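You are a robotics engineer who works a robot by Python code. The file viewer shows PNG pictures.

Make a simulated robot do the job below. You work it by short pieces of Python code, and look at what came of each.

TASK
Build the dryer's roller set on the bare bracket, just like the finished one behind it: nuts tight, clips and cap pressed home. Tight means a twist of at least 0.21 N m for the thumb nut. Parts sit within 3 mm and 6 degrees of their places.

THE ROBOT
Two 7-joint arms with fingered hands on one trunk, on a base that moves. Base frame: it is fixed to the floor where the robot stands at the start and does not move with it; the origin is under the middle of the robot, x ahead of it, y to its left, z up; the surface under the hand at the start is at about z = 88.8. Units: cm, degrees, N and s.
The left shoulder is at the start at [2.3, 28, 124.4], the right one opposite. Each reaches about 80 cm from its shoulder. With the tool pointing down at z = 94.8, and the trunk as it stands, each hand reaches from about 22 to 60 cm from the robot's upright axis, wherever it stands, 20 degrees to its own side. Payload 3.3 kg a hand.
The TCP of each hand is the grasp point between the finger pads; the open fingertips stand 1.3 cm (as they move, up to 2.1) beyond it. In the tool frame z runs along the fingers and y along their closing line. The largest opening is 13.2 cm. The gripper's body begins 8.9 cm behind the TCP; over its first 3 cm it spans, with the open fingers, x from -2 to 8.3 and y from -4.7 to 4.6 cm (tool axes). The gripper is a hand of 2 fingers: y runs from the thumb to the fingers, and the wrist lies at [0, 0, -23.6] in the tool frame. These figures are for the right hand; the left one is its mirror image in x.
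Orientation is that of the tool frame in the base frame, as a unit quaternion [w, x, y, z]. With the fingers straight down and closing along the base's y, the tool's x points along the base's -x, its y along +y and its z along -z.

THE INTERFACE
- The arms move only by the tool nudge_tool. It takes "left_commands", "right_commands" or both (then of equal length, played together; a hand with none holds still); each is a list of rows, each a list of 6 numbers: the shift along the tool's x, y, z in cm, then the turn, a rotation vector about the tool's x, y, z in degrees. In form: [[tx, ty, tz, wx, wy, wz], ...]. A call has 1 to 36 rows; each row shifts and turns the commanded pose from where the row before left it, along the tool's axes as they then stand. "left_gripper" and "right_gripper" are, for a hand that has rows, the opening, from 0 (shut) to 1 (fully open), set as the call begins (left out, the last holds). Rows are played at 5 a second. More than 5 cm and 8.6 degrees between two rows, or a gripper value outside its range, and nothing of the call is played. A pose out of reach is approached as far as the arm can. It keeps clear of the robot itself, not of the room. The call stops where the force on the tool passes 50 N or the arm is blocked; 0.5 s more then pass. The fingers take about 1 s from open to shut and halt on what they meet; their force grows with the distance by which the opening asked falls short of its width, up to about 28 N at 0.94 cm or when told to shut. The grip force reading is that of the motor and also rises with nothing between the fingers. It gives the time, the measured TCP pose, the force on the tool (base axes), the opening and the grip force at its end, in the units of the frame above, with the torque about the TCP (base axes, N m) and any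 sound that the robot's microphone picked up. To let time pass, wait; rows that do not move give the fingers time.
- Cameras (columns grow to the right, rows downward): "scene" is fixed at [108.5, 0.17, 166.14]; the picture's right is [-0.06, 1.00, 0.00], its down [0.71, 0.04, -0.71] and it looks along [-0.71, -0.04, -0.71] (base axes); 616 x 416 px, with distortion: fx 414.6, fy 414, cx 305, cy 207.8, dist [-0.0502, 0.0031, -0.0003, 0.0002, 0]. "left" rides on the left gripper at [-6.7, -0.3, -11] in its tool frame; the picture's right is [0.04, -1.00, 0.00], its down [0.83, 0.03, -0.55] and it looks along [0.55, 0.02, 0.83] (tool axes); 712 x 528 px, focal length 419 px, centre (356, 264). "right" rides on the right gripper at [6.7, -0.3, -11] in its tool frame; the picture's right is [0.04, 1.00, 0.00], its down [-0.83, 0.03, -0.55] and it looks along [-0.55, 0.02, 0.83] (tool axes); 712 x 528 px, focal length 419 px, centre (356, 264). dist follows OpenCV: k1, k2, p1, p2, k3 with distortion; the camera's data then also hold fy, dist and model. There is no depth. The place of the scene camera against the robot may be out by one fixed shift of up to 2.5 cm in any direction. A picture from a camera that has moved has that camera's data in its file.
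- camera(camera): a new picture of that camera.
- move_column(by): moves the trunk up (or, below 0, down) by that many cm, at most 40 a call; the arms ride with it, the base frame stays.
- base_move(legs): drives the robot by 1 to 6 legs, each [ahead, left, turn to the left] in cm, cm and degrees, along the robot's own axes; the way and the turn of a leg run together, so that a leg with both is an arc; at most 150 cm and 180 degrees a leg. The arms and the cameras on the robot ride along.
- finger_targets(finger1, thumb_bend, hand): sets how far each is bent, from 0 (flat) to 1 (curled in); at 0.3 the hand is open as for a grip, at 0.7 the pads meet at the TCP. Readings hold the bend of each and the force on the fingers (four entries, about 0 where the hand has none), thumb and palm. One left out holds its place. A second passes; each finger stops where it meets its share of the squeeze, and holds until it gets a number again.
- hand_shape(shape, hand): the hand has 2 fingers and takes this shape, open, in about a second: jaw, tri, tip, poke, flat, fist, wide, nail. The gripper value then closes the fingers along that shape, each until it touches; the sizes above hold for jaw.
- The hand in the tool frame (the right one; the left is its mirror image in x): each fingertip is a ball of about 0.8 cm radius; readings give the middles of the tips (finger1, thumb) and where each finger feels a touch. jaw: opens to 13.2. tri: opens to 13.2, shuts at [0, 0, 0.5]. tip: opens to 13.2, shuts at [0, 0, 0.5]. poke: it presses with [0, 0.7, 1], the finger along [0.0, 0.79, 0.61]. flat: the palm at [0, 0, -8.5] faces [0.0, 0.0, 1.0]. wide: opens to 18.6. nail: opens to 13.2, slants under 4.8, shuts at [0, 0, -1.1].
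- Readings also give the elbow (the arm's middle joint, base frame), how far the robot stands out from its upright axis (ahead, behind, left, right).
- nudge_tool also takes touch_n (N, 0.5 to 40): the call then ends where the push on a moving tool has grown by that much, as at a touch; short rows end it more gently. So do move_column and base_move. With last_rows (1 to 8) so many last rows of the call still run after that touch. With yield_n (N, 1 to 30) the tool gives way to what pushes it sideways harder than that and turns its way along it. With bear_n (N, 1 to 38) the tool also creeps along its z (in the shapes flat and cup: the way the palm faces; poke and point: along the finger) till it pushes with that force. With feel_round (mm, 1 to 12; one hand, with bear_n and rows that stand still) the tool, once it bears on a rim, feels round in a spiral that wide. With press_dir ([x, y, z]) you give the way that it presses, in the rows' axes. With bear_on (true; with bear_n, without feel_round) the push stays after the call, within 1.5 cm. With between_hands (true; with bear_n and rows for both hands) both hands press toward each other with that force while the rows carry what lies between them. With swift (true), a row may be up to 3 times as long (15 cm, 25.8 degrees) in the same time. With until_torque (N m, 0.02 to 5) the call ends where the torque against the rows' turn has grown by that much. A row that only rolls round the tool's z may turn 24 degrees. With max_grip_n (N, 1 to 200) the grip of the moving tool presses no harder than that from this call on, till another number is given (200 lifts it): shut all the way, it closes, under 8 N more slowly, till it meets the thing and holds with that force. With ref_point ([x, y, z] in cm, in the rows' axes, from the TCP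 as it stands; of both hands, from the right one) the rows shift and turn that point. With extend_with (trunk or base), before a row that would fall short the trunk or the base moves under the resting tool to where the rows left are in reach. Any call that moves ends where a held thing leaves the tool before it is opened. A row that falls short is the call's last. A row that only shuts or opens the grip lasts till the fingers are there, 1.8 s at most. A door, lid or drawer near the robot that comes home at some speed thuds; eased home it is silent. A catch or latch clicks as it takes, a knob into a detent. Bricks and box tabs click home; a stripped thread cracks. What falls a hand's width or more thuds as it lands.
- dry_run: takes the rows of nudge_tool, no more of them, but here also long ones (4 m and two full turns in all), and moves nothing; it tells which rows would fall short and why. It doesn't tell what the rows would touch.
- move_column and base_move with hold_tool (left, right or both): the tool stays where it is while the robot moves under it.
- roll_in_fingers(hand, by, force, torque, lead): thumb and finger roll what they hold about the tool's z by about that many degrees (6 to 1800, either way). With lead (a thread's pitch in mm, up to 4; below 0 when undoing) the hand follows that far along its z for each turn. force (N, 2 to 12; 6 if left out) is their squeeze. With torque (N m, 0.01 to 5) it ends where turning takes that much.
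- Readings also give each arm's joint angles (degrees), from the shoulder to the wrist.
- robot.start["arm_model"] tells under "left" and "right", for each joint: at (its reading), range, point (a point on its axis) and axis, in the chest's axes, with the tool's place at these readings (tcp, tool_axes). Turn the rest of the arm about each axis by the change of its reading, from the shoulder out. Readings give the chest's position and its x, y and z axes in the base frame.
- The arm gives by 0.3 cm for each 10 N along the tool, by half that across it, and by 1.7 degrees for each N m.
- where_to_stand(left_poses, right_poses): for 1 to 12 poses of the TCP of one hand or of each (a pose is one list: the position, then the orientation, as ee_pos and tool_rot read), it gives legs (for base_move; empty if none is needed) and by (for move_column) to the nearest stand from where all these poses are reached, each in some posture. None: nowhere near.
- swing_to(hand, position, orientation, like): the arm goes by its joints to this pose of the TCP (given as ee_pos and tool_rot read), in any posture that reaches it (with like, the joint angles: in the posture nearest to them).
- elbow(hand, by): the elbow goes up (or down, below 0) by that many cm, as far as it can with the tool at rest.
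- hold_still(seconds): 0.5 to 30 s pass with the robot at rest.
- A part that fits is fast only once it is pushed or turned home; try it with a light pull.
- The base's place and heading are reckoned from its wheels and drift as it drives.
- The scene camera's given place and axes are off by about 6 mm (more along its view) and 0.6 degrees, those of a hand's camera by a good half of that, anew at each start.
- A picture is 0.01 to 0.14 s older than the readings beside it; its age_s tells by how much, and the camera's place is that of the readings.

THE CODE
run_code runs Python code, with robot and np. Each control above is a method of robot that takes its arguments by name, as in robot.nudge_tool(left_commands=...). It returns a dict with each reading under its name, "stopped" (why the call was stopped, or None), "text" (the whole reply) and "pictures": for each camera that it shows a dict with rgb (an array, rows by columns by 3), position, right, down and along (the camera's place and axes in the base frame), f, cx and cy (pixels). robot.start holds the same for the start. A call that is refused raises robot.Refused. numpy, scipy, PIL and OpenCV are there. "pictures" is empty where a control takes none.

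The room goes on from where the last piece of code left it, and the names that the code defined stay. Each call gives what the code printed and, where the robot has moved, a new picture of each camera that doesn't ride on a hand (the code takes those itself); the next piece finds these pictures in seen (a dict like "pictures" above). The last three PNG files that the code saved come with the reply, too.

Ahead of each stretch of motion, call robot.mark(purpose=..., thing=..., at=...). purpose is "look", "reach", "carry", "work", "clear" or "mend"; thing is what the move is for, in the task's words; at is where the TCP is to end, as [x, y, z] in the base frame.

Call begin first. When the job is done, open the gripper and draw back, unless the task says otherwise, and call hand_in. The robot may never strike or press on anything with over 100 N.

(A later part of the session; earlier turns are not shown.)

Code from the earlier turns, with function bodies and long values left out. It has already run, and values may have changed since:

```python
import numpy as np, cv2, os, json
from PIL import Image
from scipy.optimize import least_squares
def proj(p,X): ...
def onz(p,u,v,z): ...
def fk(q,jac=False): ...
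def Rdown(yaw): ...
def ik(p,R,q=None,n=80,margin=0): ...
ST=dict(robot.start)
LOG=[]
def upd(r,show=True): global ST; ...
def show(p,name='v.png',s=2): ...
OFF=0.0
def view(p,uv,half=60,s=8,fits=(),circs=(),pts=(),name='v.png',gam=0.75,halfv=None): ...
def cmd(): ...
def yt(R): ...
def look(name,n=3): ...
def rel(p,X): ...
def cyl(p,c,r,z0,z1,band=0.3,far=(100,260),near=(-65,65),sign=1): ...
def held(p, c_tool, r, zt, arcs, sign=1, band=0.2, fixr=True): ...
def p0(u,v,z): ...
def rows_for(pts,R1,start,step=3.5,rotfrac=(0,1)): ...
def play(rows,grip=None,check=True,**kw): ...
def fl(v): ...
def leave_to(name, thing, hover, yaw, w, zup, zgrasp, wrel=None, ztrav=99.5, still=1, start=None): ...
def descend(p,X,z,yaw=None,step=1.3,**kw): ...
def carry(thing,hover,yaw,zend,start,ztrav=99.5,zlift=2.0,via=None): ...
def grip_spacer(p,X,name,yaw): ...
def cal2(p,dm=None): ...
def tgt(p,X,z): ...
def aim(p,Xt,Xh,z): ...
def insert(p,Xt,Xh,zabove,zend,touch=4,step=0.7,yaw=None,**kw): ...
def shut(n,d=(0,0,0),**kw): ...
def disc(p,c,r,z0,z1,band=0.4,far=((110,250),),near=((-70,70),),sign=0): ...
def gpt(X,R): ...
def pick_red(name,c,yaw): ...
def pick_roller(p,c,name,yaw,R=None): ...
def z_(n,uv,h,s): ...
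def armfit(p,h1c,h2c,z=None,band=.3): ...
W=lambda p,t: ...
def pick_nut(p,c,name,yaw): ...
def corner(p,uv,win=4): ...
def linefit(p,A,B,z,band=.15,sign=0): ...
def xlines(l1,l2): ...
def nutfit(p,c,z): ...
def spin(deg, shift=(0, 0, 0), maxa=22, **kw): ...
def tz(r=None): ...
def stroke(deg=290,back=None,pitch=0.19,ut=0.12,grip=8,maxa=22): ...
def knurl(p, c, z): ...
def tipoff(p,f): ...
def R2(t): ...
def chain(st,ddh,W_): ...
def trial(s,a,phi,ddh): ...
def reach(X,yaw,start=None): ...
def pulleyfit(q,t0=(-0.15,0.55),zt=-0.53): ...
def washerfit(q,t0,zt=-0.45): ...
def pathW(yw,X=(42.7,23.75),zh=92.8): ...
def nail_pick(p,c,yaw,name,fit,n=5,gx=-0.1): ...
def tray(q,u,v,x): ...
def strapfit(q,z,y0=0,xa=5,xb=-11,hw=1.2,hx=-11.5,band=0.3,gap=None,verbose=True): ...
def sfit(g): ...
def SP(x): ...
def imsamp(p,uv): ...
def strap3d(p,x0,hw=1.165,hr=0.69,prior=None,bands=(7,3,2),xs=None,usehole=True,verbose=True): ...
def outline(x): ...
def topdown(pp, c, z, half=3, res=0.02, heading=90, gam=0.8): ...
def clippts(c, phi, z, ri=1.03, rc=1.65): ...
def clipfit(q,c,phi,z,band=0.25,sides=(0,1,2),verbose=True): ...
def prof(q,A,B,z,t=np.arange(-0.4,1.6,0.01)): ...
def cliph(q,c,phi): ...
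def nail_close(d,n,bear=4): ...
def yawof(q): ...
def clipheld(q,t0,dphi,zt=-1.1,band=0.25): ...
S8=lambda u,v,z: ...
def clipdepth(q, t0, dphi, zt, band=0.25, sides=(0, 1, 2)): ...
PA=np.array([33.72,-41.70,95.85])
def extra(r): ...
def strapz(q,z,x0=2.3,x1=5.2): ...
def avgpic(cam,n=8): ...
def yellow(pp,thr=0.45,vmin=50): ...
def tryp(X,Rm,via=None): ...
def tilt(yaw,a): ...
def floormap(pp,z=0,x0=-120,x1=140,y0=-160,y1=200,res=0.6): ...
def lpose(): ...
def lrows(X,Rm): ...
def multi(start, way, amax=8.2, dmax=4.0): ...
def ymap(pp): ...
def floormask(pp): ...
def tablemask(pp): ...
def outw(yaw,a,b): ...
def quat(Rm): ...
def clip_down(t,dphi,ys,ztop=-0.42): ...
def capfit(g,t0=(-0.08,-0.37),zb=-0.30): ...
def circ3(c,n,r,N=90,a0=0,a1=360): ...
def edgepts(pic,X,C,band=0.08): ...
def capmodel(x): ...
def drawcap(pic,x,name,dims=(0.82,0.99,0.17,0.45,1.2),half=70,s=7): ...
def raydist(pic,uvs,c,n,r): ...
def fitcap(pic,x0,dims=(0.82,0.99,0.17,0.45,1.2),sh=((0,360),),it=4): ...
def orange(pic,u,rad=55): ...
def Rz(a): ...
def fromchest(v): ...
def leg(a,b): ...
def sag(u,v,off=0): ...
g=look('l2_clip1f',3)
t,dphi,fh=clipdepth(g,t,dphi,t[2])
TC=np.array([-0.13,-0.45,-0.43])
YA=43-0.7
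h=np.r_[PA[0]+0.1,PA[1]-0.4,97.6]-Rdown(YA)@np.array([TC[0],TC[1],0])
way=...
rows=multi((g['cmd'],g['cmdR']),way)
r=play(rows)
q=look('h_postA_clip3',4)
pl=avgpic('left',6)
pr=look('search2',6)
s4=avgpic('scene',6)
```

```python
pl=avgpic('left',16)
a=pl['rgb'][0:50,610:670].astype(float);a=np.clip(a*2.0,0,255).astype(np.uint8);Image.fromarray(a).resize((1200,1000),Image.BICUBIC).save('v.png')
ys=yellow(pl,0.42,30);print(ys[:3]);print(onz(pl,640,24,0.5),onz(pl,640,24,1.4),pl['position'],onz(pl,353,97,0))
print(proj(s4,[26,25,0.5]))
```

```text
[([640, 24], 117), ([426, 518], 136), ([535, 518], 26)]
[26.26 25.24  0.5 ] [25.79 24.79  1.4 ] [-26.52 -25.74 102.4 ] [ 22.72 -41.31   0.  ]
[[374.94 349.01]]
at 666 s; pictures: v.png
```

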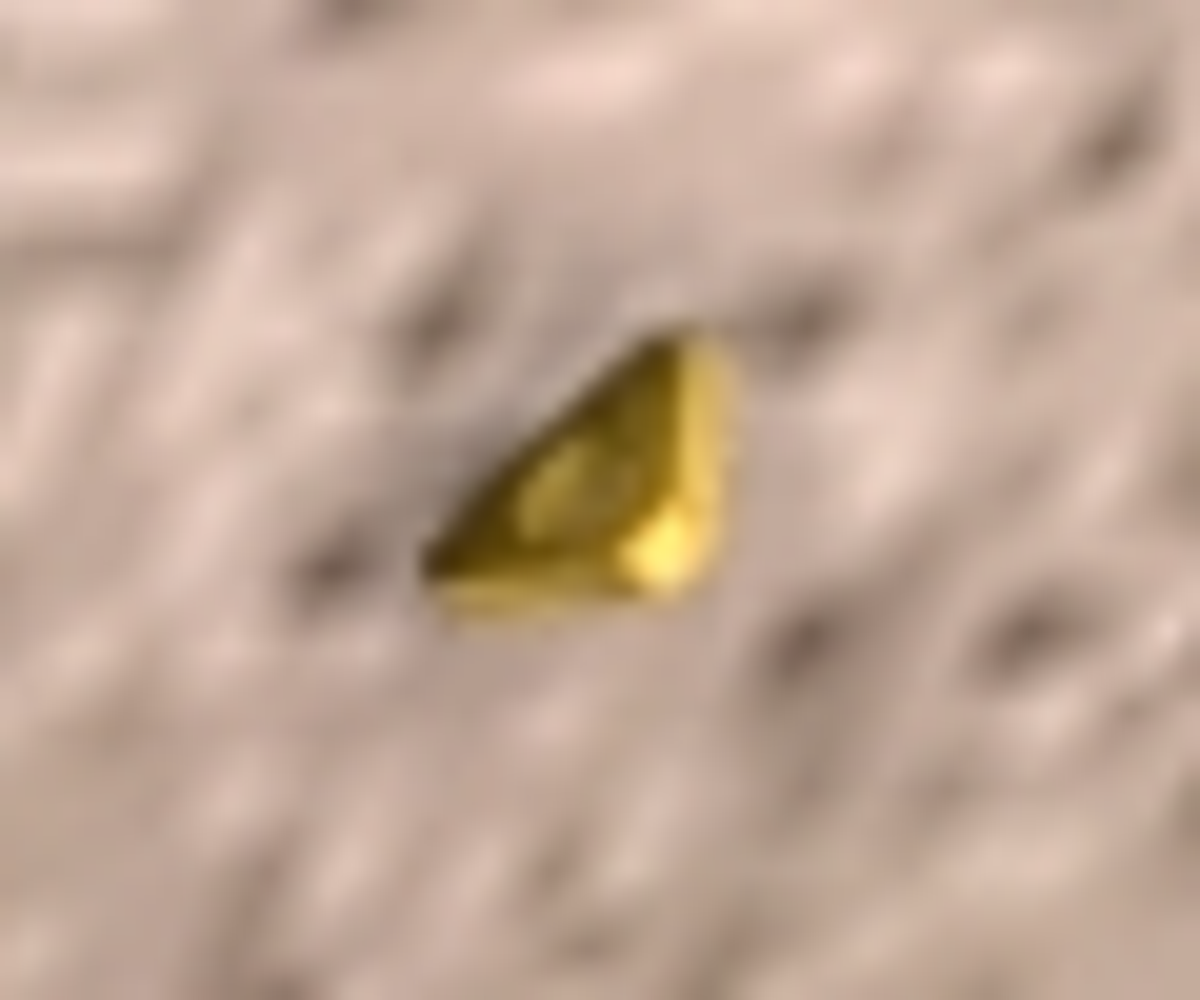

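```python
for i,l in enumerate(LOG):
    if l.get('time',0)>520 and l.get('right_shape')=='nail' and l.get('right_grasp_force',0)>2:
        print(i,l['time'],np.round(l['right_ee_pos'],1).tolist(),'w',l['right_width'],'F',l['right_force'][2],[l['right_finger forces'][k] for k in (0,4)],'tips',[t_[1:] for t_ in l['right_fingertips']],'touch',l.get('right_touch'),(l.get('stopped') or '')[:40])
```

```text
197 529.1 [57.2, 15.4, 91.2] w 4.91 F 0.1 [0.0, 0.0] tips [[2.82, -1.1], [-3.07, -0.95]] touch None 
200 533.4 [57.4, 15.3, 88.4] w 2.48 F 4.0 [7.1, 7.4] tips [[1.89, -1.2], [-2.15, -1.24]] touch [[0.01, 1.38, -0.96], [0.1, -1.68, -1.02]] 
201 534.4 [57.4, 15.3, 90.6] w 2.29 F -0.1 [2.6, 2.5] tips [[1.95, -1.1], [-2.13, -1.22]] touch [[-0.04, 1.29, -1.13], [0.13, -1.55, -1.02]] 
205 546.9 [41.7, -41.4, 88.3] w 1.94 F 1.0 [4.8, 4.9] tips [[1.68, -1.01], [-2.19, -1.11]] touch [[-0.04, 1.32, -0.33], [0.06, -1.54, -0.53]] 
206 548.0 [41.6, -41.5, 89.8] w 1.91 F -0.5 [4.3, 4.3] tips [[1.68, -1.01], [-2.19, -1.11]] touch [[0.04, 1.26, -0.28], [0.03, -1.62, -0.3]] 
207 551.9 [34.1, -41.6, 96.9] w 1.91 F 0.3 [4.4, 4.3] tips [[1.68, -1.01], [-2.19, -1.11]] touch [[0.0, 1.18, -0.26], [0.01, -1.64, -0.31]] 
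208 554.4 [34.1, -41.5, 95.1] w 1.96 F 2.7 [5.4, 6.3] tips [[1.7, -1.05], [-2.19, -1.11]] touch [[-0.01, 1.17, -0.34], [-0.16, -1.61, -0.3]] stopped in row 8 (right hand): the force
209 555.8 [34.0, -41.6, 94.9] w 1.92 F 9.9 [9.4, 12.2] tips [[1.63, -1.15], [-2.02, -1.15]] touch [[-0.03, 1.18, -0.4], [0.04, -1.59, -0.41]] 
210 557.5 [34.1, -41.8, 94.1] w 1.48 F 4.5 [0.0, 0.1] tips [[1.12, -1.33], [-1.68, -1.3]] touch None 
211 558.6 [34.1, -41.8, 94.2] w 1.18 F 2.7 [5.0, 11.5] tips [[1.08, -1.32], [-1.63, -1.31]] touch [[0.1, 0.64, -1.31], [0.17, -1.32, -1.12]] 
220 592.9 [69.9, 5.2, 89.2] w 1.86 F 0.6 [5.1, 5.2] tips [[1.73, -1.02], [-2.09, -1.07]] touch [[0.07, 1.2, -0.29], [0.12, -1.57, -0.29]] 
221 593.8 [69.8, 5.2, 90.8] w 1.87 F 0.1 [4.7, 4.8] tips [[1.73, -1.02], [-2.09, -1.07]] touch [[0.08, 1.2, -0.27], [0.12, -1.56, -0.34]] 
222 598.2 [40.3, -19.8, 97.0] w 1.85 F 0.2 [5.4, 5.4] tips [[1.73, -1.02], [-2.09, -1.07]] touch [[0.18, 1.19, -0.31], [0.16, -1.61, -0.26]] 
223 600.7 [40.4, -19.8, 95.2] w 2.0 F 3.3 [5.4, 6.1] tips [[1.74, -1.12], [-2.09, -1.07]] touch [[0.07, 1.21, -0.41], [0.16, -1.65, -0.39]] stopped in row 10 (right hand): the forc
228 610.3 [43.2, 28.3, 88.4] w 1.41 F 0.9 [5.0, 5.4] tips [[1.18, -1.1], [-2.0, -1.17]] touch [[0.11, 0.57, -1.03], [-0.01, -1.36, -1.1]] 
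229 611.3 [43.2, 28.4, 90.5] w 1.35 F -0.4 [5.1, 5.0] tips [[1.18, -1.1], [-1.97, -1.09]] touch [[0.1, 0.57, -1.06], [-0.04, -1.28, -1.19]] 
230 616.7 [29.0, -27.8, 97.0] w 1.33 F -0.9 [4.7, 4.6] tips [[1.09, -1.08], [-1.97, -1.09]] touch [[0.02, 0.61, -1.13], [0.01, -1.32, -1.18]] 
231 619.8 [28.9, -27.7, 93.6] w 1.01 F 2.2 [1.7, 1.9] tips [[0.85, -1.21], [-1.62, -1.21]] touch [[0.05, 1.13, -0.4], [0.05, -1.26, -0.39]] 
234 624.3 [29.2, -28.1, 96.6] w 0.0 F -0.1 [0.1, 0.0] tips [[0.4, -1.15], [-0.84, -1.17]] touch None 
235 627.2 [29.2, -28.1, 95.2] w 0.0 F 3.9 [0.0, 0.0] tips [[0.4, -1.15], [-0.78, -1.11]] touch None stopped in row 12 (right hand): the forc
243 652.7 [32.9, -80.5, 0.3] w 1.96 F 1.9 [5.1, 5.2] tips [[1.56, -1.08], [-2.06, -1.05]] touch [[-0.07, 1.13, -0.32], [-0.02, -1.57, -0.38]] 
244 654.2 [32.8, -80.5, 1.8] w 1.92 F 0.3 [4.2, 4.2] tips [[1.62, -0.97], [-2.06, -1.05]] touch [[0.01, 1.25, -0.32], [0.03, -1.66, -0.41]] 
245 659.7 [33.0, -80.4, 41.6] w 1.93 F 0.4 [4.2, 4.2] tips [[1.54, -1.09], [-2.06, -1.05]] touch [[0.02, 1.07, -0.43], [0.08, -1.6, -0.35]] 
246 663.0 [32.9, -80.4, 63.8] w 1.83 F 0.5 [4.0, 3.9] tips [[1.7, -1.06], [-2.06, -1.05]] touch [[-0.05, 1.23, -0.25], [-0.08, -1.47, -0.42]]
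at 666 s; pictures: none, as the robot has not moved
```

```python
A=onz(pl,631.3,28.5,0);B=onz(pl,644.3,16.5,0);print(A,B,np.linalg.norm(B-A),np.degrees(np.arctan2(*(B-A)[1::-1])));print('top',onz(pl,643,27.5,2.74))
r=robot.dry_run(right_commands=[[0]*6]);
B0=np.array(ST['robot x, y, heading'],float)
def torel(X): return Rz(B0[2])[:2,:2].T@(np.array(X[:2])-B0[:2])
parts={'rh':(torel(ST['right_ee_pos']),9),'re':(torel(ST['right_elbow']),7),'lh':(torel(ST['left_ee_pos']),10),'le':(torel(ST['left_elbow']),7),'base':(np.zeros(2),34)};print({k:np.round(v[0]) for k,v in parts.items()},ST['right_elbow'],ST['left_elbow'])
def segd(p,a,b): a,b=np.array(a,float),np.array(b,float);u=np.clip((p-a)@(b-a)/((b-a)@(b-a)),0,1);return np.linalg.norm(p-a-u*(b-a))
TAB=[(11,-47.5),(62,-62.5),(115,120),(63,130)];LEGS=[(22.7,-41.3),(60,-52.5),(110,115),(70,120)]
def polyd(p,P): 
    d=min(segd(p,P[i],P[(i+1)%4]) for i in range(4));return -d if cv2.pointPolygonTest(np.array(P,np.float32),(float(p[0]),float(p[1])),False)>0 else d
def check(stands,parts):
    best={}
    for a,b in zip(stands[:-1],stands[1:]):
        L=leg(a,b)
        for u in np.linspace(0,1,21):
            th=np.radians(L[2]*u);V=np.eye(2) if abs(th)<1e-6 else np.array([[np.sin(th),-(1-np.cos(th))],[1-np.cos(th),np.sin(th)]])/th
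            P=np.array(a[:2])+Rz(a[2])[:2,:2]@V@(np.array(L[:2])*u);H=a[2]+L[2]*u
            for k,(v,rad) in parts.items():
                X=P+Rz(H)[:2,:2]@v
                for o,d in (('table',polyd(X,LEGS if k=='base' else TAB)),('wall',segd(X,(-125,-110),(-72,96))),('table2',segd(X,(-66,-86),(-90,-190))),('clip',np.linalg.norm(X-[26,25]) if k=='base' else 99)):
                    best[k,o]=min(best.get((k,o),999),d-rad)
    print({k:round(v) for k,v in best.items() if v<30})
S=[list(B0),[-26,-52,20],[-24,8,3],[-2,63,0]];check(S,parts);print([np.round(leg(a,b),1) for a,b in zip(S[:-1],S[1:])])
S=[list(B0),[-27,-50,10],[-6,63,0]];check(S,parts);print([np.round(leg(a,b),1) for a,b in zip(S[:-1],S[1:])])
```

```text
[26.94 23.76  0.  ] [25.12 26.13  0.  ] 2.983864284244387 127.70418897803168
top [26.09 24.88  2.74]
{'rh': array([ 22., -42.]), 're': array([  6., -54.]), 'lh': array([29., 34.]), 'le': array([11., 54.]), 'base': array([0., 0.])} [40.53, -98.05, 120.49] [-44.41, -31.94, 123.78]
{('rh', 'table'): 1, ('re', 'table'): 16, ('lh', 'table'): 15, ('base', 'table'): 9, ('base', 'table2'): 18, ('base', 'clip'): 6}
[array([ -3.1,  27.9, -34.7]), array([ 14. ,  58.6, -17. ]), array([23.4, 54.4, -3. ])]
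{('rh', 'table'): -2, ('re', 'table'): 12, ('lh', 'table'): 15, ('base', 'table'): 9, ('base', 'table2'): 17, ('base', 'clip'): 6}
[array([ -5.4,  30.1, -44.7]), array([ 30.8, 110.9, -10. ])]
at 666 s; pictures: scene
```

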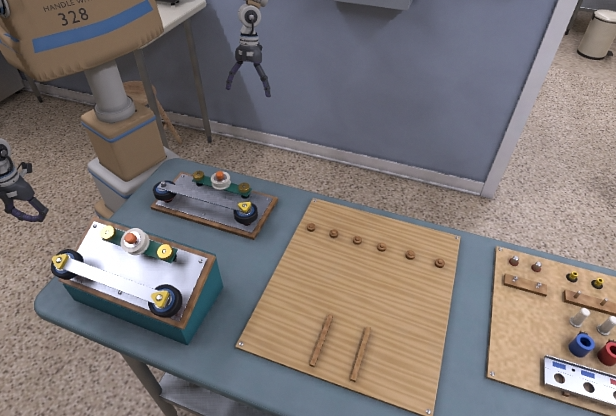

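```python
for z in (15,20,25,30):
    print(z,[np.round(torel(onz(pl,u/1.6,v/1.6,z))).tolist() for u,v in [(432,250),(420,278),(390,283),(355,282),(475,10)]])
CF2=np.array([26.1,24.9]);B2=np.r_[CF2-Rz(-8)[:2,:2]@[29,-41],-8];print(B2)
parts['rh']=(parts['rh'][0],6)
S=[list(B0),[-29,-52,12],[-24,14,-5],list(B2)];check(S,parts);print([np.round(leg(a,b),1) for a,b in zip(S[:-1],S[1:])])
S=[list(B0),[-32,-52,8],list(B2)];check(S,parts);print([np.round(leg(a,b),1) for a,b in zip(S[:-1],S[1:])])
```

```text
15 [[25.0, -20.0], [24.0, -25.0], [20.0, -28.0], [14.0, -29.0], [25.0, 14.0]]
20 [[25.0, -16.0], [24.0, -21.0], [20.0, -24.0], [15.0, -25.0], [25.0, 16.0]]
25 [[25.0, -12.0], [24.0, -17.0], [20.0, -20.0], [16.0, -21.0], [25.0, 18.0]]
30 [[25.0, -9.0], [24.0, -14.0], [21.0, -16.0], [16.0, -17.0], [25.0, 19.0]]
[ 3.09 69.54 -8.  ]
{('rh', 'table'): 7, ('re', 'table'): 20, ('lh', 'table'): 7, ('base', 'table'): 9, ('base', 'table2'): 15, ('base', 'clip'): 7}
[array([ -7.7,  29.5, -42.7]), array([  9.1,  65.8, -17. ]), array([20.6, 58.3, -3. ])]
{('rh', 'table'): 5, ('re', 'table'): 17, ('lh', 'table'): 7, ('base', 'table'): 9, ('base', 'table2'): 13, ('base', 'clip'): 4}
[array([-11.4,  31. , -46.7]), array([ 35.2, 121.9, -16. ])]
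at 666 s; pictures: none, as the robot has not moved
```

```python
S=[list(B0),[-29,-52,12],[-24,14,-5],list(B2)];legs=[leg(a,b) for a,b in zip(S[:-1],S[1:])]
robot.mark(purpose='mend',thing='yellow clip on the floor',at=fl([19,25,85]))
r=upd(robot.base_move(legs=legs));extra(r);print(r['robot x, y, heading'],r['stands out'],r['chest position'],r['left_ee_pos'],r['left_elbow'],r['right_elbow'],r['right_joint angles'])
p=look('floor2',4);show(p,'a.png',1.5);print(yellow(p),proj(p,np.r_[CF2,1]))
pl=avgpic('left',3);show(pl,'b.png',1.3)
```

```text
t 674.9 p [19.08, 25.67, 85.11] yaw -62.7 tilt 0.7 F [0.6, -0.1, 0.4] w 0.0 g 5.1 stop: None
[]
[3.01, 69.39, -7.1] [37.5, 29.8, 61.1, 61.1] [3.17, 69.19, 134.33] [35.9, 99.49, 93.35] [20.03, 121.07, 123.45] [1.67, 15.36, 120.6] [5.0, 63.9, -31.9, 111.9, -74.9, -34.4, 81.4]
[([384, 46], 75)] [[382.72  43.29]]
at 675 s; pictures: scene, a.png, b.png
```

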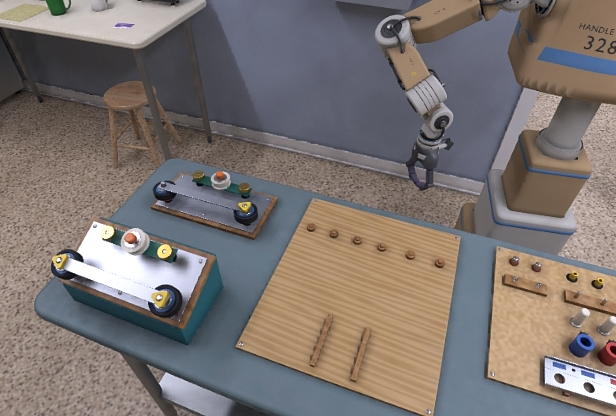

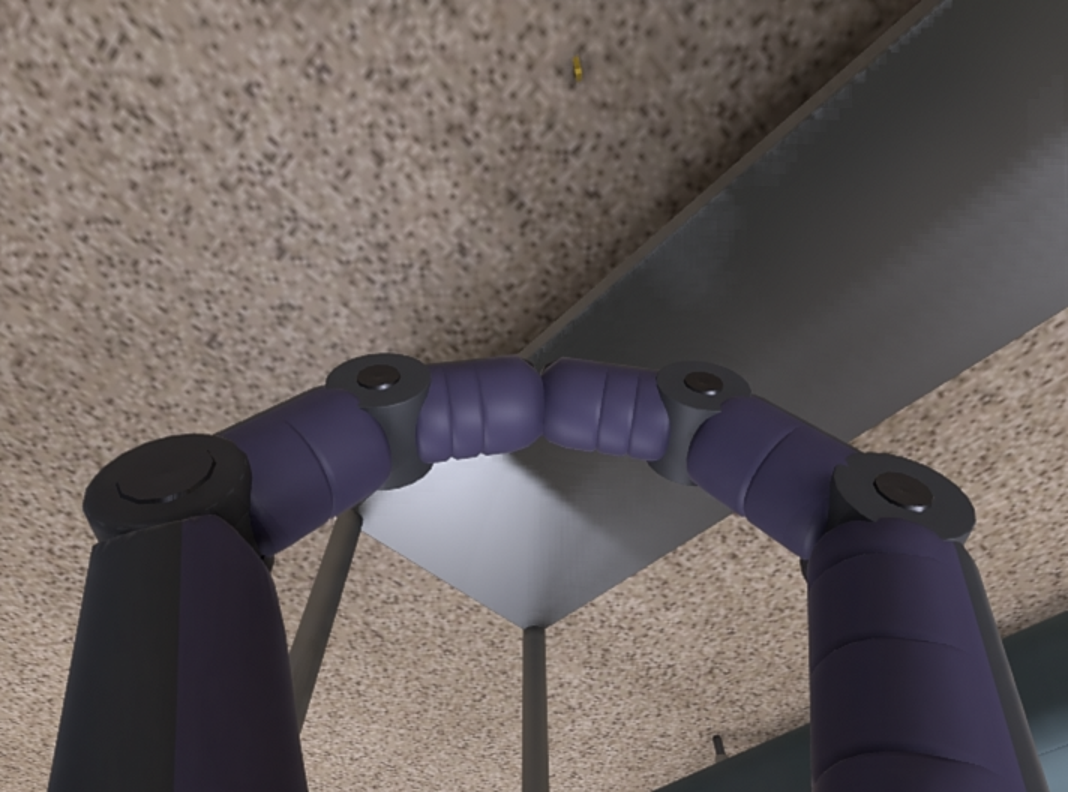

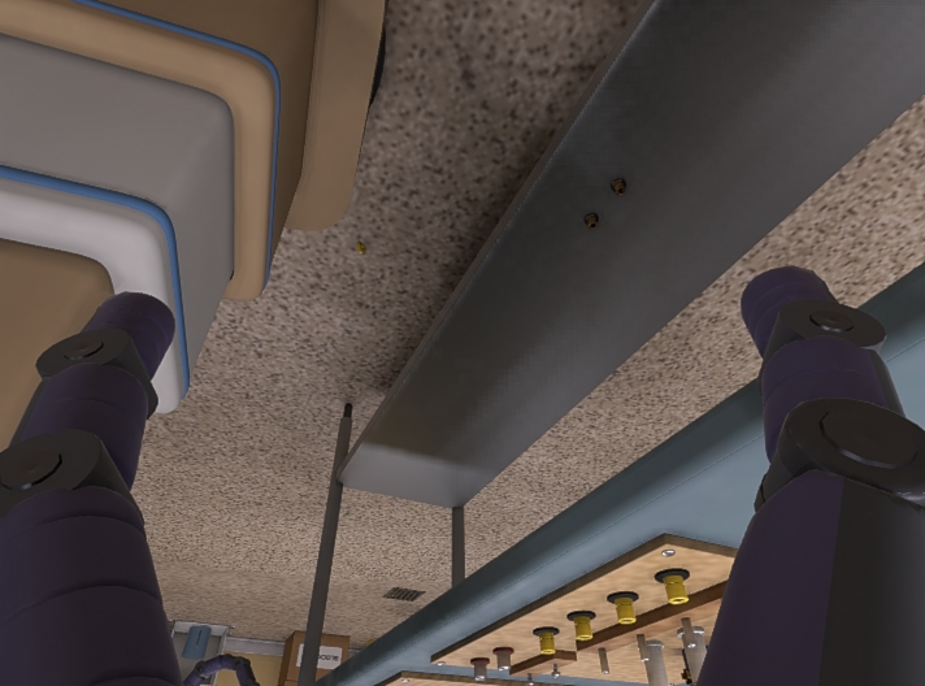

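```python
robot.mark(purpose='mend',thing='yellow clip on the floor',at=fl([19,25.7,23]))
r=upd(robot.move_column(by=-40));extra(r);print(r['trunk travel left (down, up)'],r['chest position'],r['left_ee_pos'],r['right_elbow'],r['left_elbow'])
assert r['stopped'] is None
r=upd(robot.move_column(by=float(max(-40,r['trunk travel left (down, up)'][0]+0.5))));extra(r);print(r['trunk travel left (down, up)'],r['chest position'],r['left_ee_pos'],r['robot x, y, heading'],r['right_joint angles'],r['right_elbow'])
p=look('floor3',4);show(p,'a.png',1.5);print(yellow(p),proj(p,np.r_[CF2,1]))
```

```text
t 680.1 p [19.2, 25.67, 45.11] yaw -62.7 tilt 0.7 F [-0.5, -0.4, -0.5] w 0.0 g 5.1 stop: None
[]
[-22.5, 53.6] [6.56, 68.78, 94.52] [35.94, 99.5, 53.36] [3.24, 14.4, 82.12] [21.26, 122.47, 84.5]
t 683.3 p [19.08, 25.64, 23.19] yaw -62.7 tilt 0.6 F [0.2, -0.6, 0.2] w 0.0 g 4.9 stop: None
[]
[-0.5, 75.6] [11.67, 68.18, 72.62] [35.96, 99.54, 31.47] [2.99, 69.35, -7.1] [3.1, 76.3, -26.0, 126.1, -54.2, -37.9, 79.8] [6.43, 12.66, 63.58]
[([436, 146], 475)] [[429.47 142.65]]
at 683 s; pictures: scene, a.png
```

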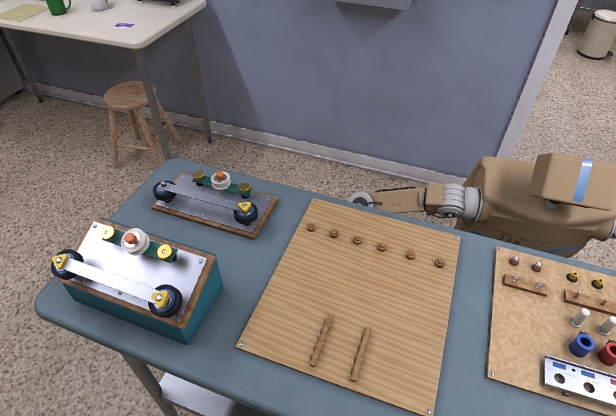

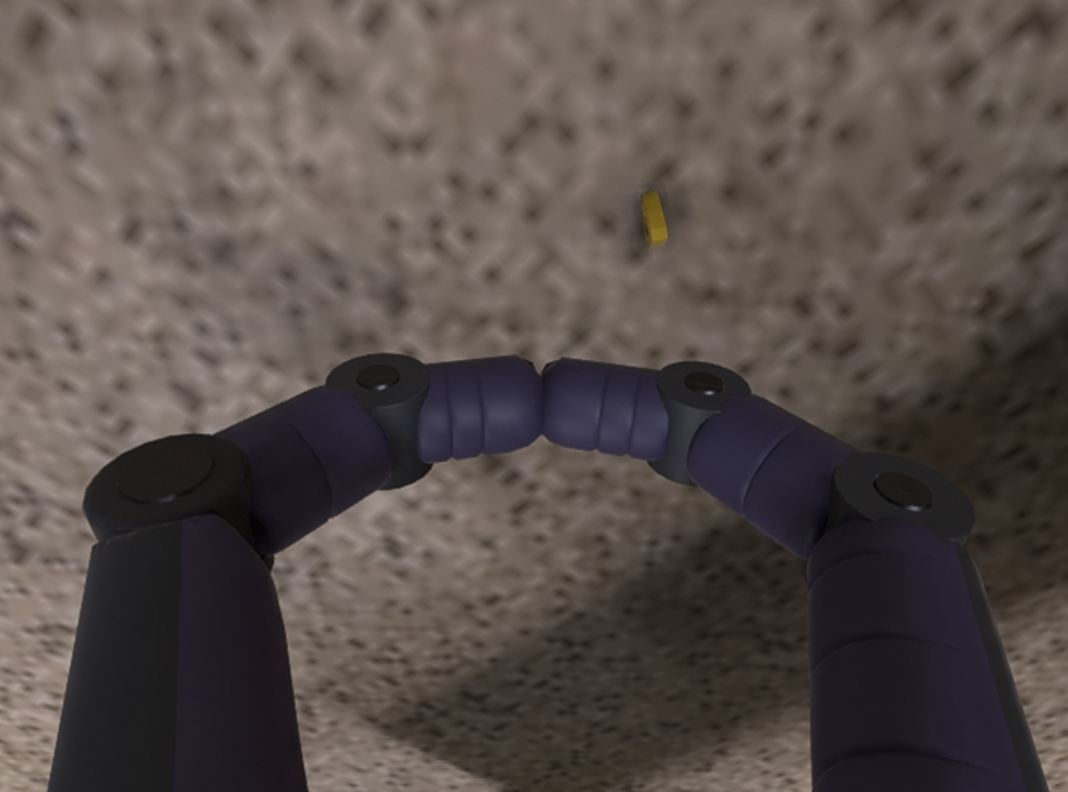

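```python
from scipy.optimize import minimize
from scipy.spatial import ConvexHull
HEX=clippts(np.zeros(3),90,0,1.083,1.66);HEX=np.array(HEX)[:,:2];print(np.round(HEX,2))
def clip3(c,Rm,th=0.78):
    # Rm columns: along the base edge, towards the top corner, hole axis
    return np.array([np.array(c)+Rm@np.array([a,b,s*th/2]) for s in (-1,1) for a,b in HEX])
def standR(psi): n=np.array([np.cos(np.radians(psi)),np.sin(np.radians(psi)),0]);return np.stack([np.cross([0,0,1],n),[0,0,1],n],1)
def ymask(pic,u,rad=70,thr=0.5):
    hsv=cv2.cvtColor(pic['rgb'],cv2.COLOR_RGB2HSV).astype(float);m=((hsv[...,0]>=17)&(hsv[...,0]<=36)&(hsv[...,1]>thr*255)&(hsv[...,2]>20))
    yy,xx=np.mgrid[:m.shape[0],:m.shape[1]];m&=((xx-u[0])**2+(yy-u[1])**2<rad**2);m=m.astype(np.uint8)
    n,lab,st,ce=cv2.connectedComponentsWithStats(m);k=1+st[1:,4].argmax();v,uu=np.nonzero(lab==k);return np.c_[uu,v]+OFF
DIRS=np.stack([np.cos(np.arange(36)*np.pi/18),np.sin(np.arange(36)*np.pi/18)],1)
def fitstand(pic,c0,psi0,z=None,rad=70,thr=0.5):
    P=ymask(pic,proj(pic,c0)[0],rad,thr);sup=(P@DIRS.T).max(0)+0.3
    def res(x):
        V=proj(pic,clip3([x[0],x[1],x[3] if z is None else z],standR(x[2])));return np.r_[(V@DIRS.T).max(0)-sup,0.01*(x[3]-c0[2])]
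    s_=least_squares(res,[c0[0],c0[1],psi0,c0[2]],loss='soft_l1',x_scale=[1,1,20,1]);x=s_.x
    c=np.array([x[0],x[1],x[3] if z is None else z]);print('centre',np.round(c,2),'rel',np.round(rel(pic,c),2),'psi %.1f rms %.2f'%(x[2],np.sqrt(np.mean(s_.fun**2))));return c,x[2]
def wire(pic,c,Rm,half=50,s=10,name='v.png',gam=0.55):
    u=proj(pic,c)[0];A=view(pic,u,half=half,s=s,name=None,gam=gam);u0,v0=int(u[0]-half),int(u[1]-half)
    T=lambda X:((proj(pic,X)-OFF-[u0,v0]+.5)*s-.5).round().astype(int)
    for w in T(clip3(c,Rm)): cv2.circle(A,tuple(int(v) for v in w),2,(0,255,0),-1)
    for sg in (-1,1):
        for w in T([np.array(c)+Rm@np.array([0.63*np.cos(a),0.63*np.sin(a),sg*0.39]) for a in np.arange(24)*np.pi/12]): cv2.circle(A,tuple(int(v) for v in w),1,(255,0,255),-1)
    Image.fromarray(A).save(name)
cs,psi=fitstand(p,np.r_[onz(p,436,146,1.2)[:2],1.083],37.7,z=1.083);wire(p,cs,standR(psi),half=30,s=14)
```

```text
[[ 0.29  1.66]
 [-0.29  1.66]
 [-1.58 -0.58]
 [-1.29 -1.08]
 [ 1.29 -1.08]
 [ 1.58 -0.58]]
centre [26.79 24.77  1.08] rel [-4.2   6.25 22.22] psi 43.7 rms 1.36
at 683 s; pictures: v.png
```

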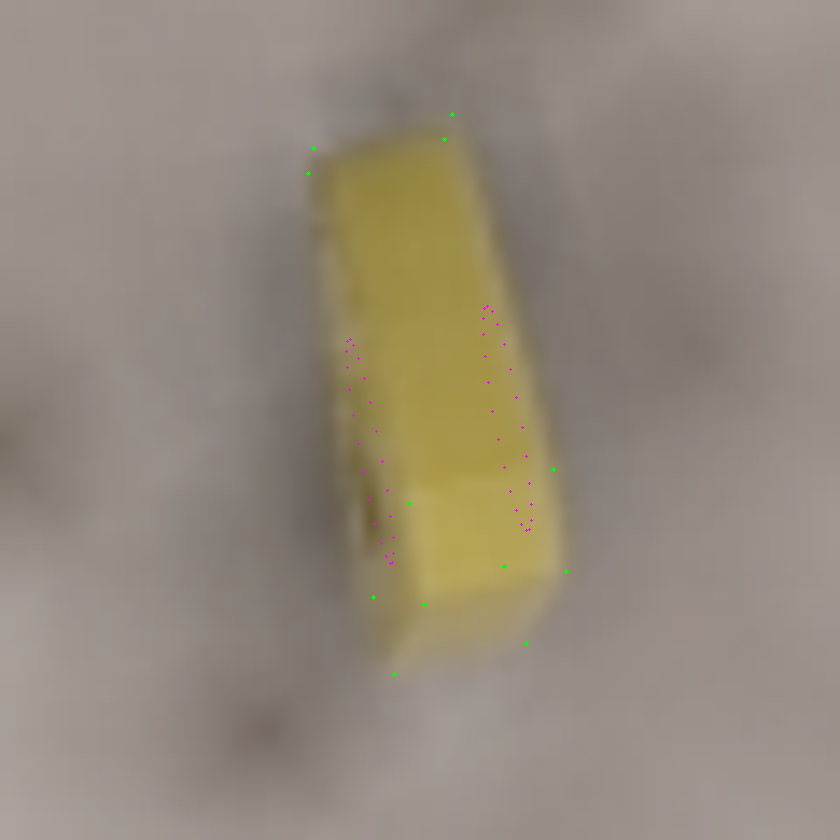

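```python
YS=41.5-90;RS=Rdown(YS);G=cs-RS@np.array([-0.1,-0.06,0]);c,R=p['cmd'],p['cmdR']
mid=(np.r_[c[:2]*0.35+G[:2]*0.65,13.5],Rdown(-53))
print(robot.dry_run(right_commands=multi((c,R),[mid,(np.r_[G[:2],6.5],RS),(np.r_[G[:2],-0.2],RS)]))['text'])
robot.mark(purpose='mend',thing='yellow clip on the floor',at=fl([G[0],G[1],0.05]))
r=play(multi((c,R),[mid,(np.r_[G[:2],6.5],RS),(np.r_[G[:2],3.8],RS)]),grip=3.0/13.2);extra(r);print(r['right_joint angles'],r['right_fingertips'])
p=look('h_clip1s',4);cs,psi=fitstand(p,cs,psi,z=1.083,thr=0.42);wire(p,cs,standR(psi),half=80,s=6)
fitstand(p,cs,psi,thr=0.42)
```

```text
every row is in reach
right fingertips at the last pose, as now bent (base frame): [[27.1, 25.2, 0.9], [26.2, 24.4, 1.0]]
t 685.4 p [26.78, 24.99, 3.83] yaw -48.4 tilt 0.2 F [0.6, 0.3, -0.2] w 3.01 g 0.1 stop: None
[]
[29.0, 40.3, -41.7, 63.0, -37.9, -30.2, 20.8] [[0.01, 2.29, -1.15], [-0.01, -2.41, -1.13]]
centre [26.87 24.78  1.08] rel [-0.24 -0.08  2.74] psi 42.8 rms 0.86
centre [26.91 24.74  0.96] rel [-0.3  -0.08  2.87] psi 42.8 rms 0.81
at 685 s; pictures: scene, v.png
```

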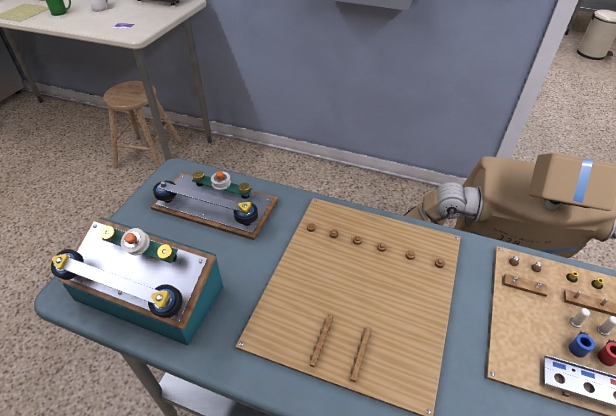

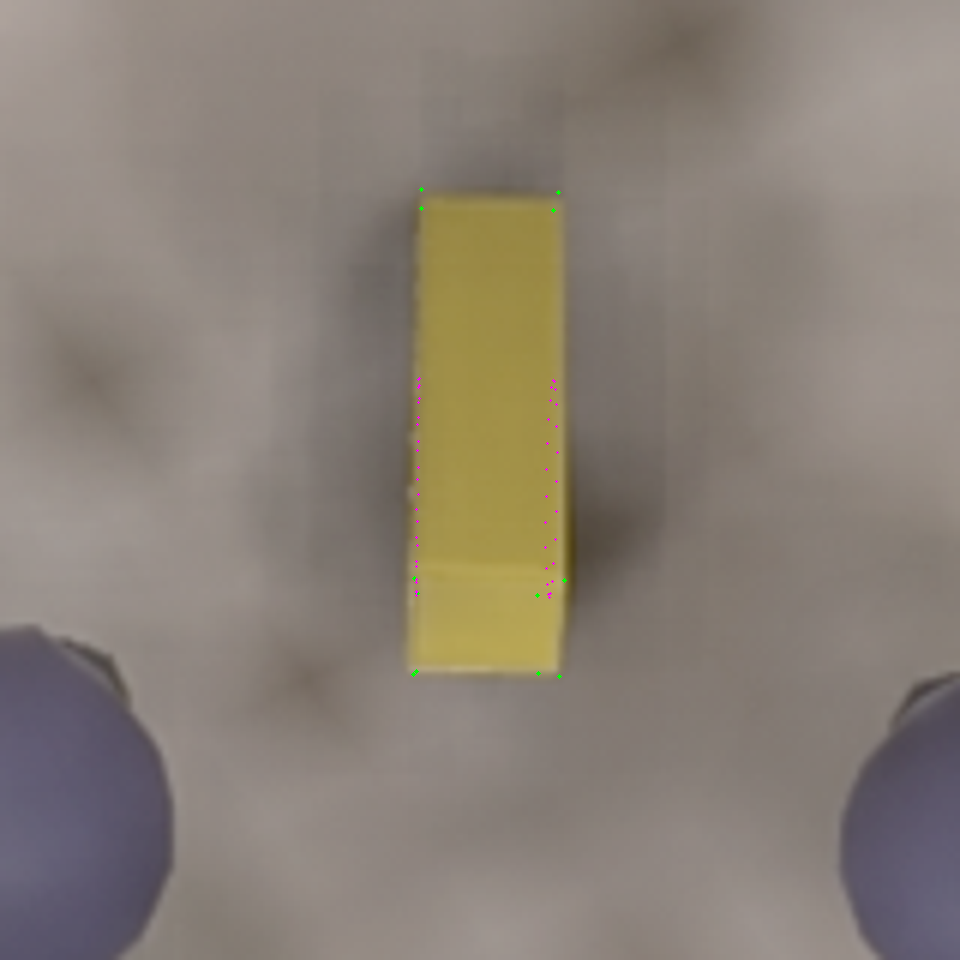

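```python
G=cs-Rdown(psi-90)@np.array([-0.1,-0.2,0]);descend(p,G,0.05,psi-90,step=1.2)
g=look('g_clip1s',3);cs,psi=fitstand(g,cs,psi,z=1.083,thr=0.42);tt=rel(g,cs);print(g['T'],ST['right_fingertips'])
assert abs(tt[0]+0.1)<0.3 and abs(tt[1]+0.2)<0.3
r=upd(robot.nudge_tool(right_commands=[[float(tt[0]+0.1),float(tt[1]+0.2),0,0,0,0]]+[[0]*6]*8,right_gripper=0,max_grip_n=5));extra(r);print(r['right_fingertips'],r['right_finger forces'],r.get('right_touch'))
g=look('c_clip1s',3);view(g,[356,265],half=130,s=4,name='v.png',halfv=100,gam=0.6)
```

```text
t 687.2 p [26.95, 24.91, 0.13] yaw -47.3 tilt 0.2 F [0.1, 0.0, -0.3] w 3.01 g 0.1 stop: None
centre [26.81 24.85  1.08] rel [-0.04 -0.24 -1.08] psi 42.3 rms 1.05
[26.96 25.04 -0.  ] [[0.01, 2.29, -1.15], [-0.01, -2.41, -1.13]]
t 690.6 p [27.05, 24.95, 0.07] yaw -47.3 tilt 0.2 F [0.4, 1.0, 0.5] w 0.1 g 4.9 stop: None
[]
[[0.03, 0.69, -1.03], [-0.07, -1.24, -1.07]] [4.8, 0.0, 0.0, 0.0, 4.5, 0.0] [[-0.01, 0.25, -0.35], [0.04, -0.59, -0.43]]
at 691 s; pictures: scene, v.png
```

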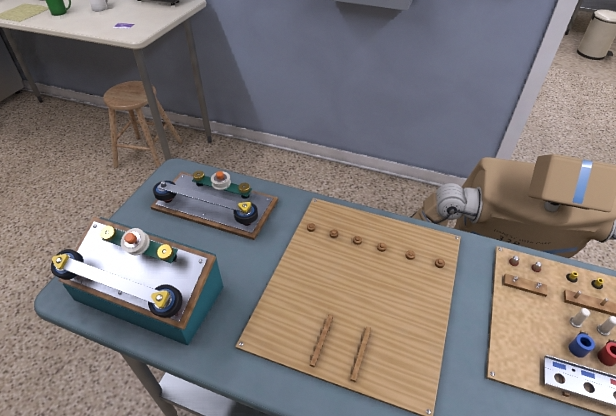

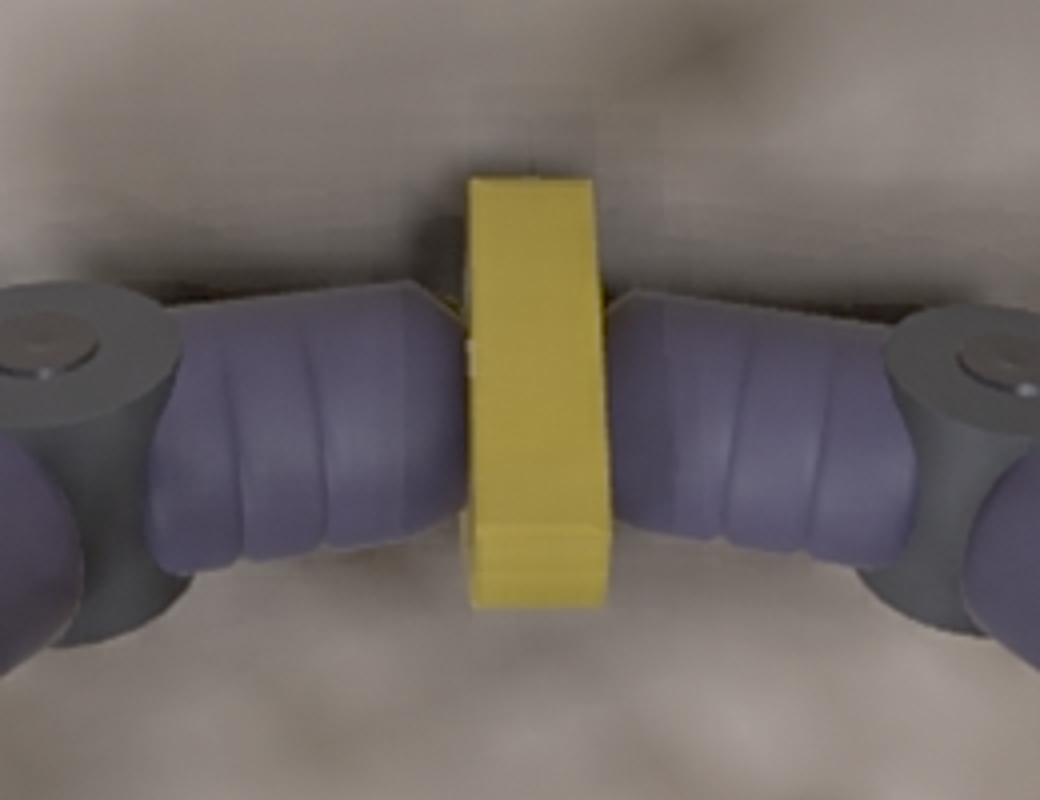

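```python
robot.mark(purpose='carry',thing='yellow clip',at=fl([42.5,-34,88.1]))
c,R=g['cmd'],g['cmdR']
r=play(multi((c,R),[(c+[-0.2,0,2.5],R),([22,25.3,13],Rdown(-42)),([18.5,25.5,23],Rdown(-35))]));extra(r);print(r['right_fingertips'],r['right_finger forces'],r.get('right_touch'),r['right_joint angles'],r['right_elbow'])
g=look('l_clip1s',3);view(g,[356,265],half=130,s=4,name='v.png',halfv=100,gam=0.6)
```

```text
t 692.8 p [18.52, 25.55, 23.1] yaw -35.3 tilt 0.1 F [0.9, -0.8, 0.0] w 0.05 g 4.9 stop: None
[]
[[0.03, 0.69, -1.03], [-0.07, -1.24, -1.07]] [4.5, 0.0, 0.0, 0.0, 4.7, 0.0] [[0.16, 0.11, -0.31], [0.12, -0.7, -0.48]] [5.3, 79.7, -31.2, 126.8, -50.0, -36.6, 52.4] [6.44, 11.79, 64.37]
at 693 s; pictures: scene, v.png
```

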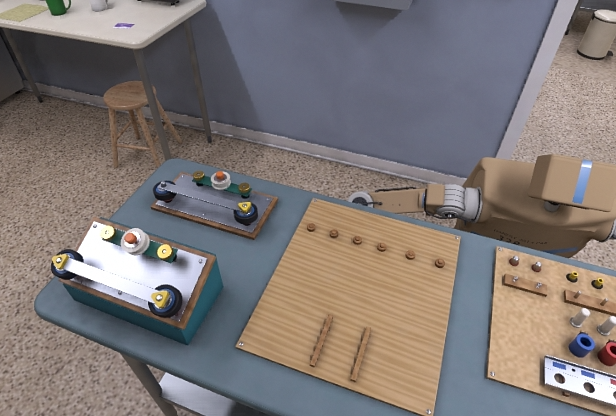

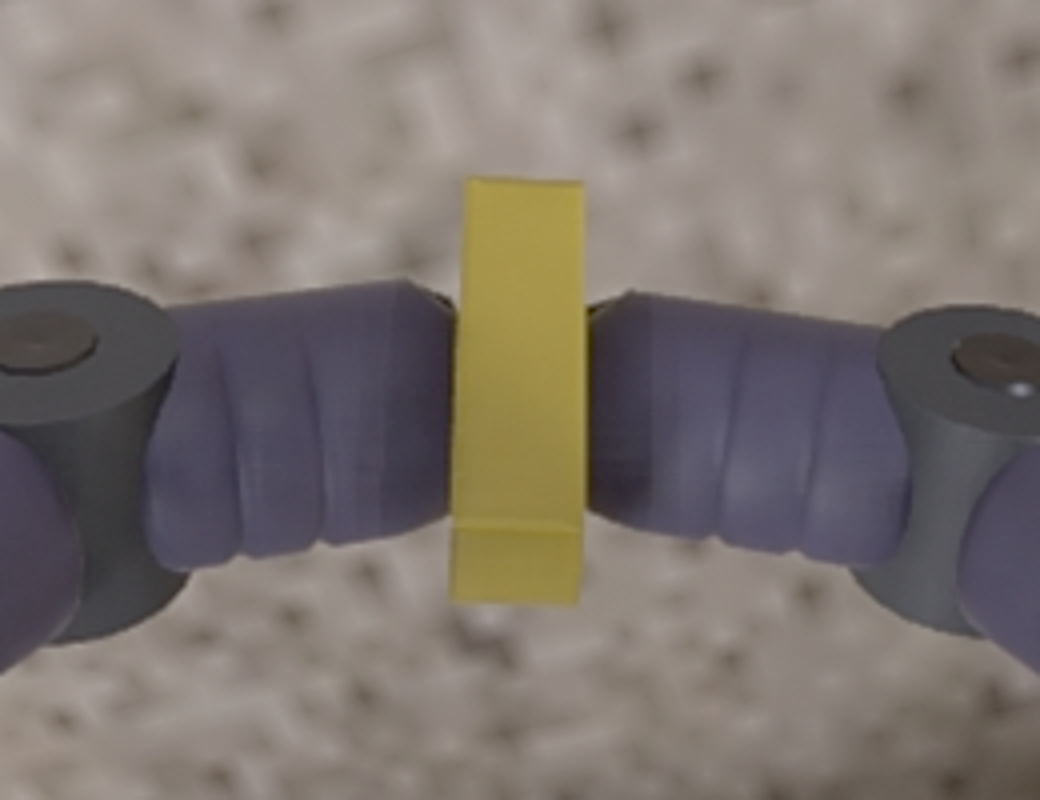

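```python
r=upd(robot.move_column(by=40));extra(r);print(r['chest position'],r['right_finger forces'],r['right_joint angles'])
assert r['stopped'] is None
r=upd(robot.move_column(by=25));extra(r);print(r['chest position'],r['right_finger forces'],r['left_ee_pos'],r['right_joint angles'],r['right_elbow'],r['robot x, y, heading'])
g=look('l2_clip1s',3);view(g,[356,265],half=130,s=4,name='v.png',halfv=100,gam=0.6)
c,R=g['cmd'],g['cmdR'];B0=np.array(ST['robot x, y, heading'],float)
def frombase(v,B=None): B=B0 if B is None else B;return np.r_[B[:2]+Rz(B[2])[:2,:2]@np.array(v[:2],float),v[2]]
rows=multi((c,R),[(frombase([24,-41,95]),Rdown(-26)),(frombase([36,-34,100.5]),Rdown(-14))]);print(robot.dry_run(right_commands=rows)['text'],frombase([24,-41,95]),frombase([36,-34,100.5]))
```

```text
t 698.3 p [18.57, 25.34, 62.89] yaw -35.2 tilt 0.3 F [-0.1, -0.3, -0.4] w 0.04 g 4.8 stop: None
[]
[4.12, 69.14, 112.31] [4.5, 0.0, 0.1, 0.0, 4.8, 0.0] [8.6, 68.5, -38.3, 113.8, -68.7, -32.2, 54.3]
t 701.8 p [18.53, 25.37, 88.05] yaw -35.2 tilt 0.3 F [0.2, 0.8, 0.7] w 0.04 g 5.2 stop: None
[]
[3.13, 69.31, 137.35] [4.5, 0.0, 0.1, 0.0, 4.9, 0.1] [35.95, 99.44, 96.23] [8.5, 67.3, -39.2, 111.9, -70.3, -31.7, 54.1] [2.24, 14.75, 124.73] [2.99, 69.35, -7.1]
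every row is in reach
right fingertips at the last pose, as now bent (base frame): [[34.7, 31.7, 101.5], [34.3, 30.0, 101.6]] [21.74 25.7  95.  ] [ 34.51  31.16 100.5 ]
at 702 s; pictures: scene, v.png
```

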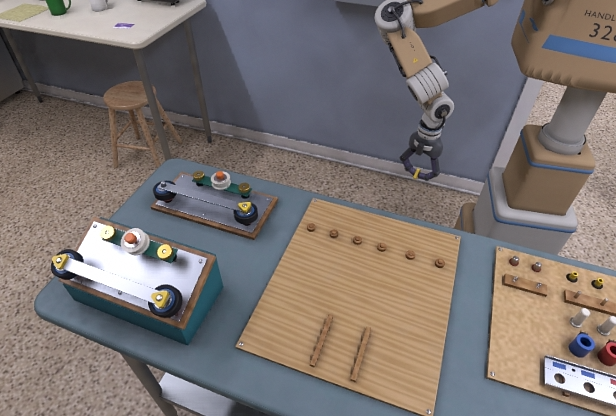

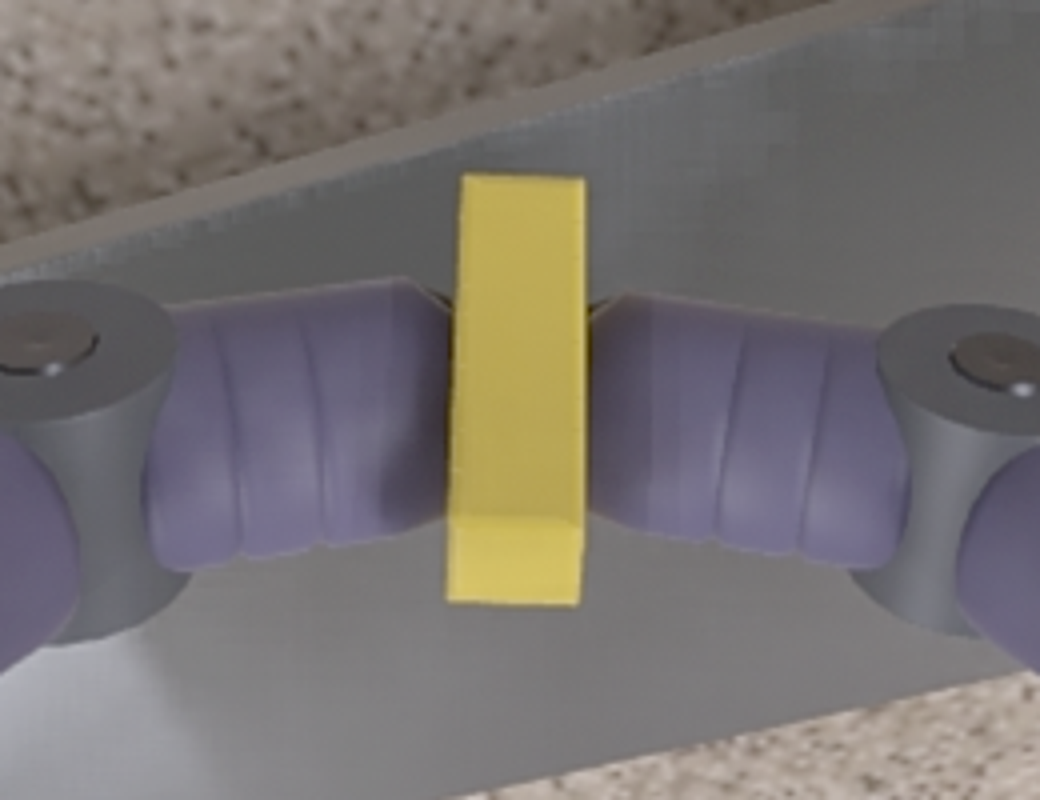

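```python
for Bn in ([0,-2,3],[1,2,10],[-2,-2,-7]):
    CHp=np.array([Bn[0]+0.2,Bn[1],137.4]);q=np.array(ST['right_joint angles'],float);print(Bn)
    for pos,Rr in ((frombase([24,-41,95],np.array(Bn)),Rdown(Bn[2]-19)),(frombase([34,-34,100.5],np.array(Bn)),Rdown(-17)),([42.5,-34,93],Rdown(-17)),([42.5,-34,88],Rdown(-17)),([33.7,-41.7,97.5],Rdown(-17)),([33.7,-41.7,95],Rdown(-17))):
        q,e=ik(Rz(Bn[2]).T@(np.array(pos)-CHp),Rz(Bn[2]).T@Rr,q,margin=3);print('   ',np.round(pos),np.round(q),round(e,2),np.round(CHp+Rz(Bn[2])@fk(q,True)[3][3]))
```

```text
[0, -2, 3]
    [ 26. -42.  95.] [ 37.  71. -58. 119. -81. -22.  61.] 0.0 [ 13. -56. 129.]
    [ 36. -34. 100.] [ 84.  52. -98. 108. -79.  -7.  76.] 0.0 [ 24. -50. 135.]
    [ 42. -34.  93.] [  76.   39. -101.   77.  -68.   -6.   58.] 0.0 [ 28. -45. 131.]
    [ 42. -34.  88.] [  70.   35. -104.   68.  -61.   -6.   53.] 0.01 [ 28. -43. 128.]
    [ 34. -42.  98.] [  80.   64. -100.  106.  -73.   -9.   60.] 0.01 [ 19. -54. 134.]
    [ 34. -42.  95.] [  76.   63. -101.  102.  -69.  -11.   58.] 0.0 [ 20. -54. 133.]
[1, 2, 10]
    [ 32. -34.  95.] [ 38.  71. -58. 119. -81. -22.  61.] 0.0 [ 21. -50. 129.]
    [ 40. -26. 100.] [ 84.  52. -97. 108. -80.  -7.  83.] 0.0 [ 31. -43. 135.]
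    [ 42. -34.  93.] [  74.   58. -101.   90.  -65.   -8.   58.] 0.0 [ 28. -45. 132.]
    [ 42. -34.  88.] [  68.   54. -103.   81.  -57.   -8.   54.] 0.01 [ 29. -44. 130.]
    [ 34. -42.  98.] [  77.   83. -101.  111.  -69.  -10.   54.] 0.0 [ 19. -52. 136.]
    [ 34. -42.  95.] [  74.   81. -103.  108.  -63.  -11.   52.] 0.0 [ 19. -52. 135.]
[-2, -2, -7]
    [ 17. -46.  95.] [ 37.  71. -58. 119. -81. -22.  60.] 0.0 [  1. -58. 129.]
    [ 28. -40. 100.] [ 84.  52. -97. 108. -80.  -7.  66.] 0.0 [ 14. -54. 135.]
    [ 42. -34.  93.] [  77.   13. -105.   40.  -69.    6.   40.] 0.01 [ 24. -37. 130.]
    [ 42. -34.  88.] [  70.    2. -119.   18.  -61.   20.   36.] 0.01 [ 23. -32. 126.]
    [ 34. -42.  98.] [  86.   43. -108.   85.  -70.   -1.   53.] 0.0 [ 17. -51. 135.]
    [ 34. -42.  95.] [  83.   41. -109.   82.  -66.   -2.   51.] 0.0 [ 17. -50. 134.]
at 702 s; pictures: none, as the robot has not moved
```

```python
r=play(multi((c,R),[(frombase([24,-41.5,95]),Rdown(-33)),(frombase([31,-38,101]),Rdown(-30))]));extra(r)
r=upd(robot.base_move(legs=[leg(ST['robot x, y, heading'],[1,0,6])]));extra(r);print(r['robot x, y, heading'],r['right_joint angles'],r['right_finger forces'])
q=look('back_clip1s',4);show(q,'a.png',1.5)
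```

```text
t 703.6 p [29.1, 27.77, 100.97] yaw -29.9 tilt 0.3 F [0.1, -0.7, 0.5] w 0.03 g 5.4 stop: None
[]
t 707.6 p [36.87, -34.01, 101.05] yaw -15.9 tilt 0.2 F [-0.7, -0.2, -0.2] w 0.03 g 4.8 stop: None
[]
[1.04, 0.43, 7.0] [78.1, 62.5, -87.6, 114.7, -84.8, -8.5, 74.6] [4.3, 0.1, 0.1, 0.0, 4.5, 0.0]
at 708 s; pictures: scene, a.png
```

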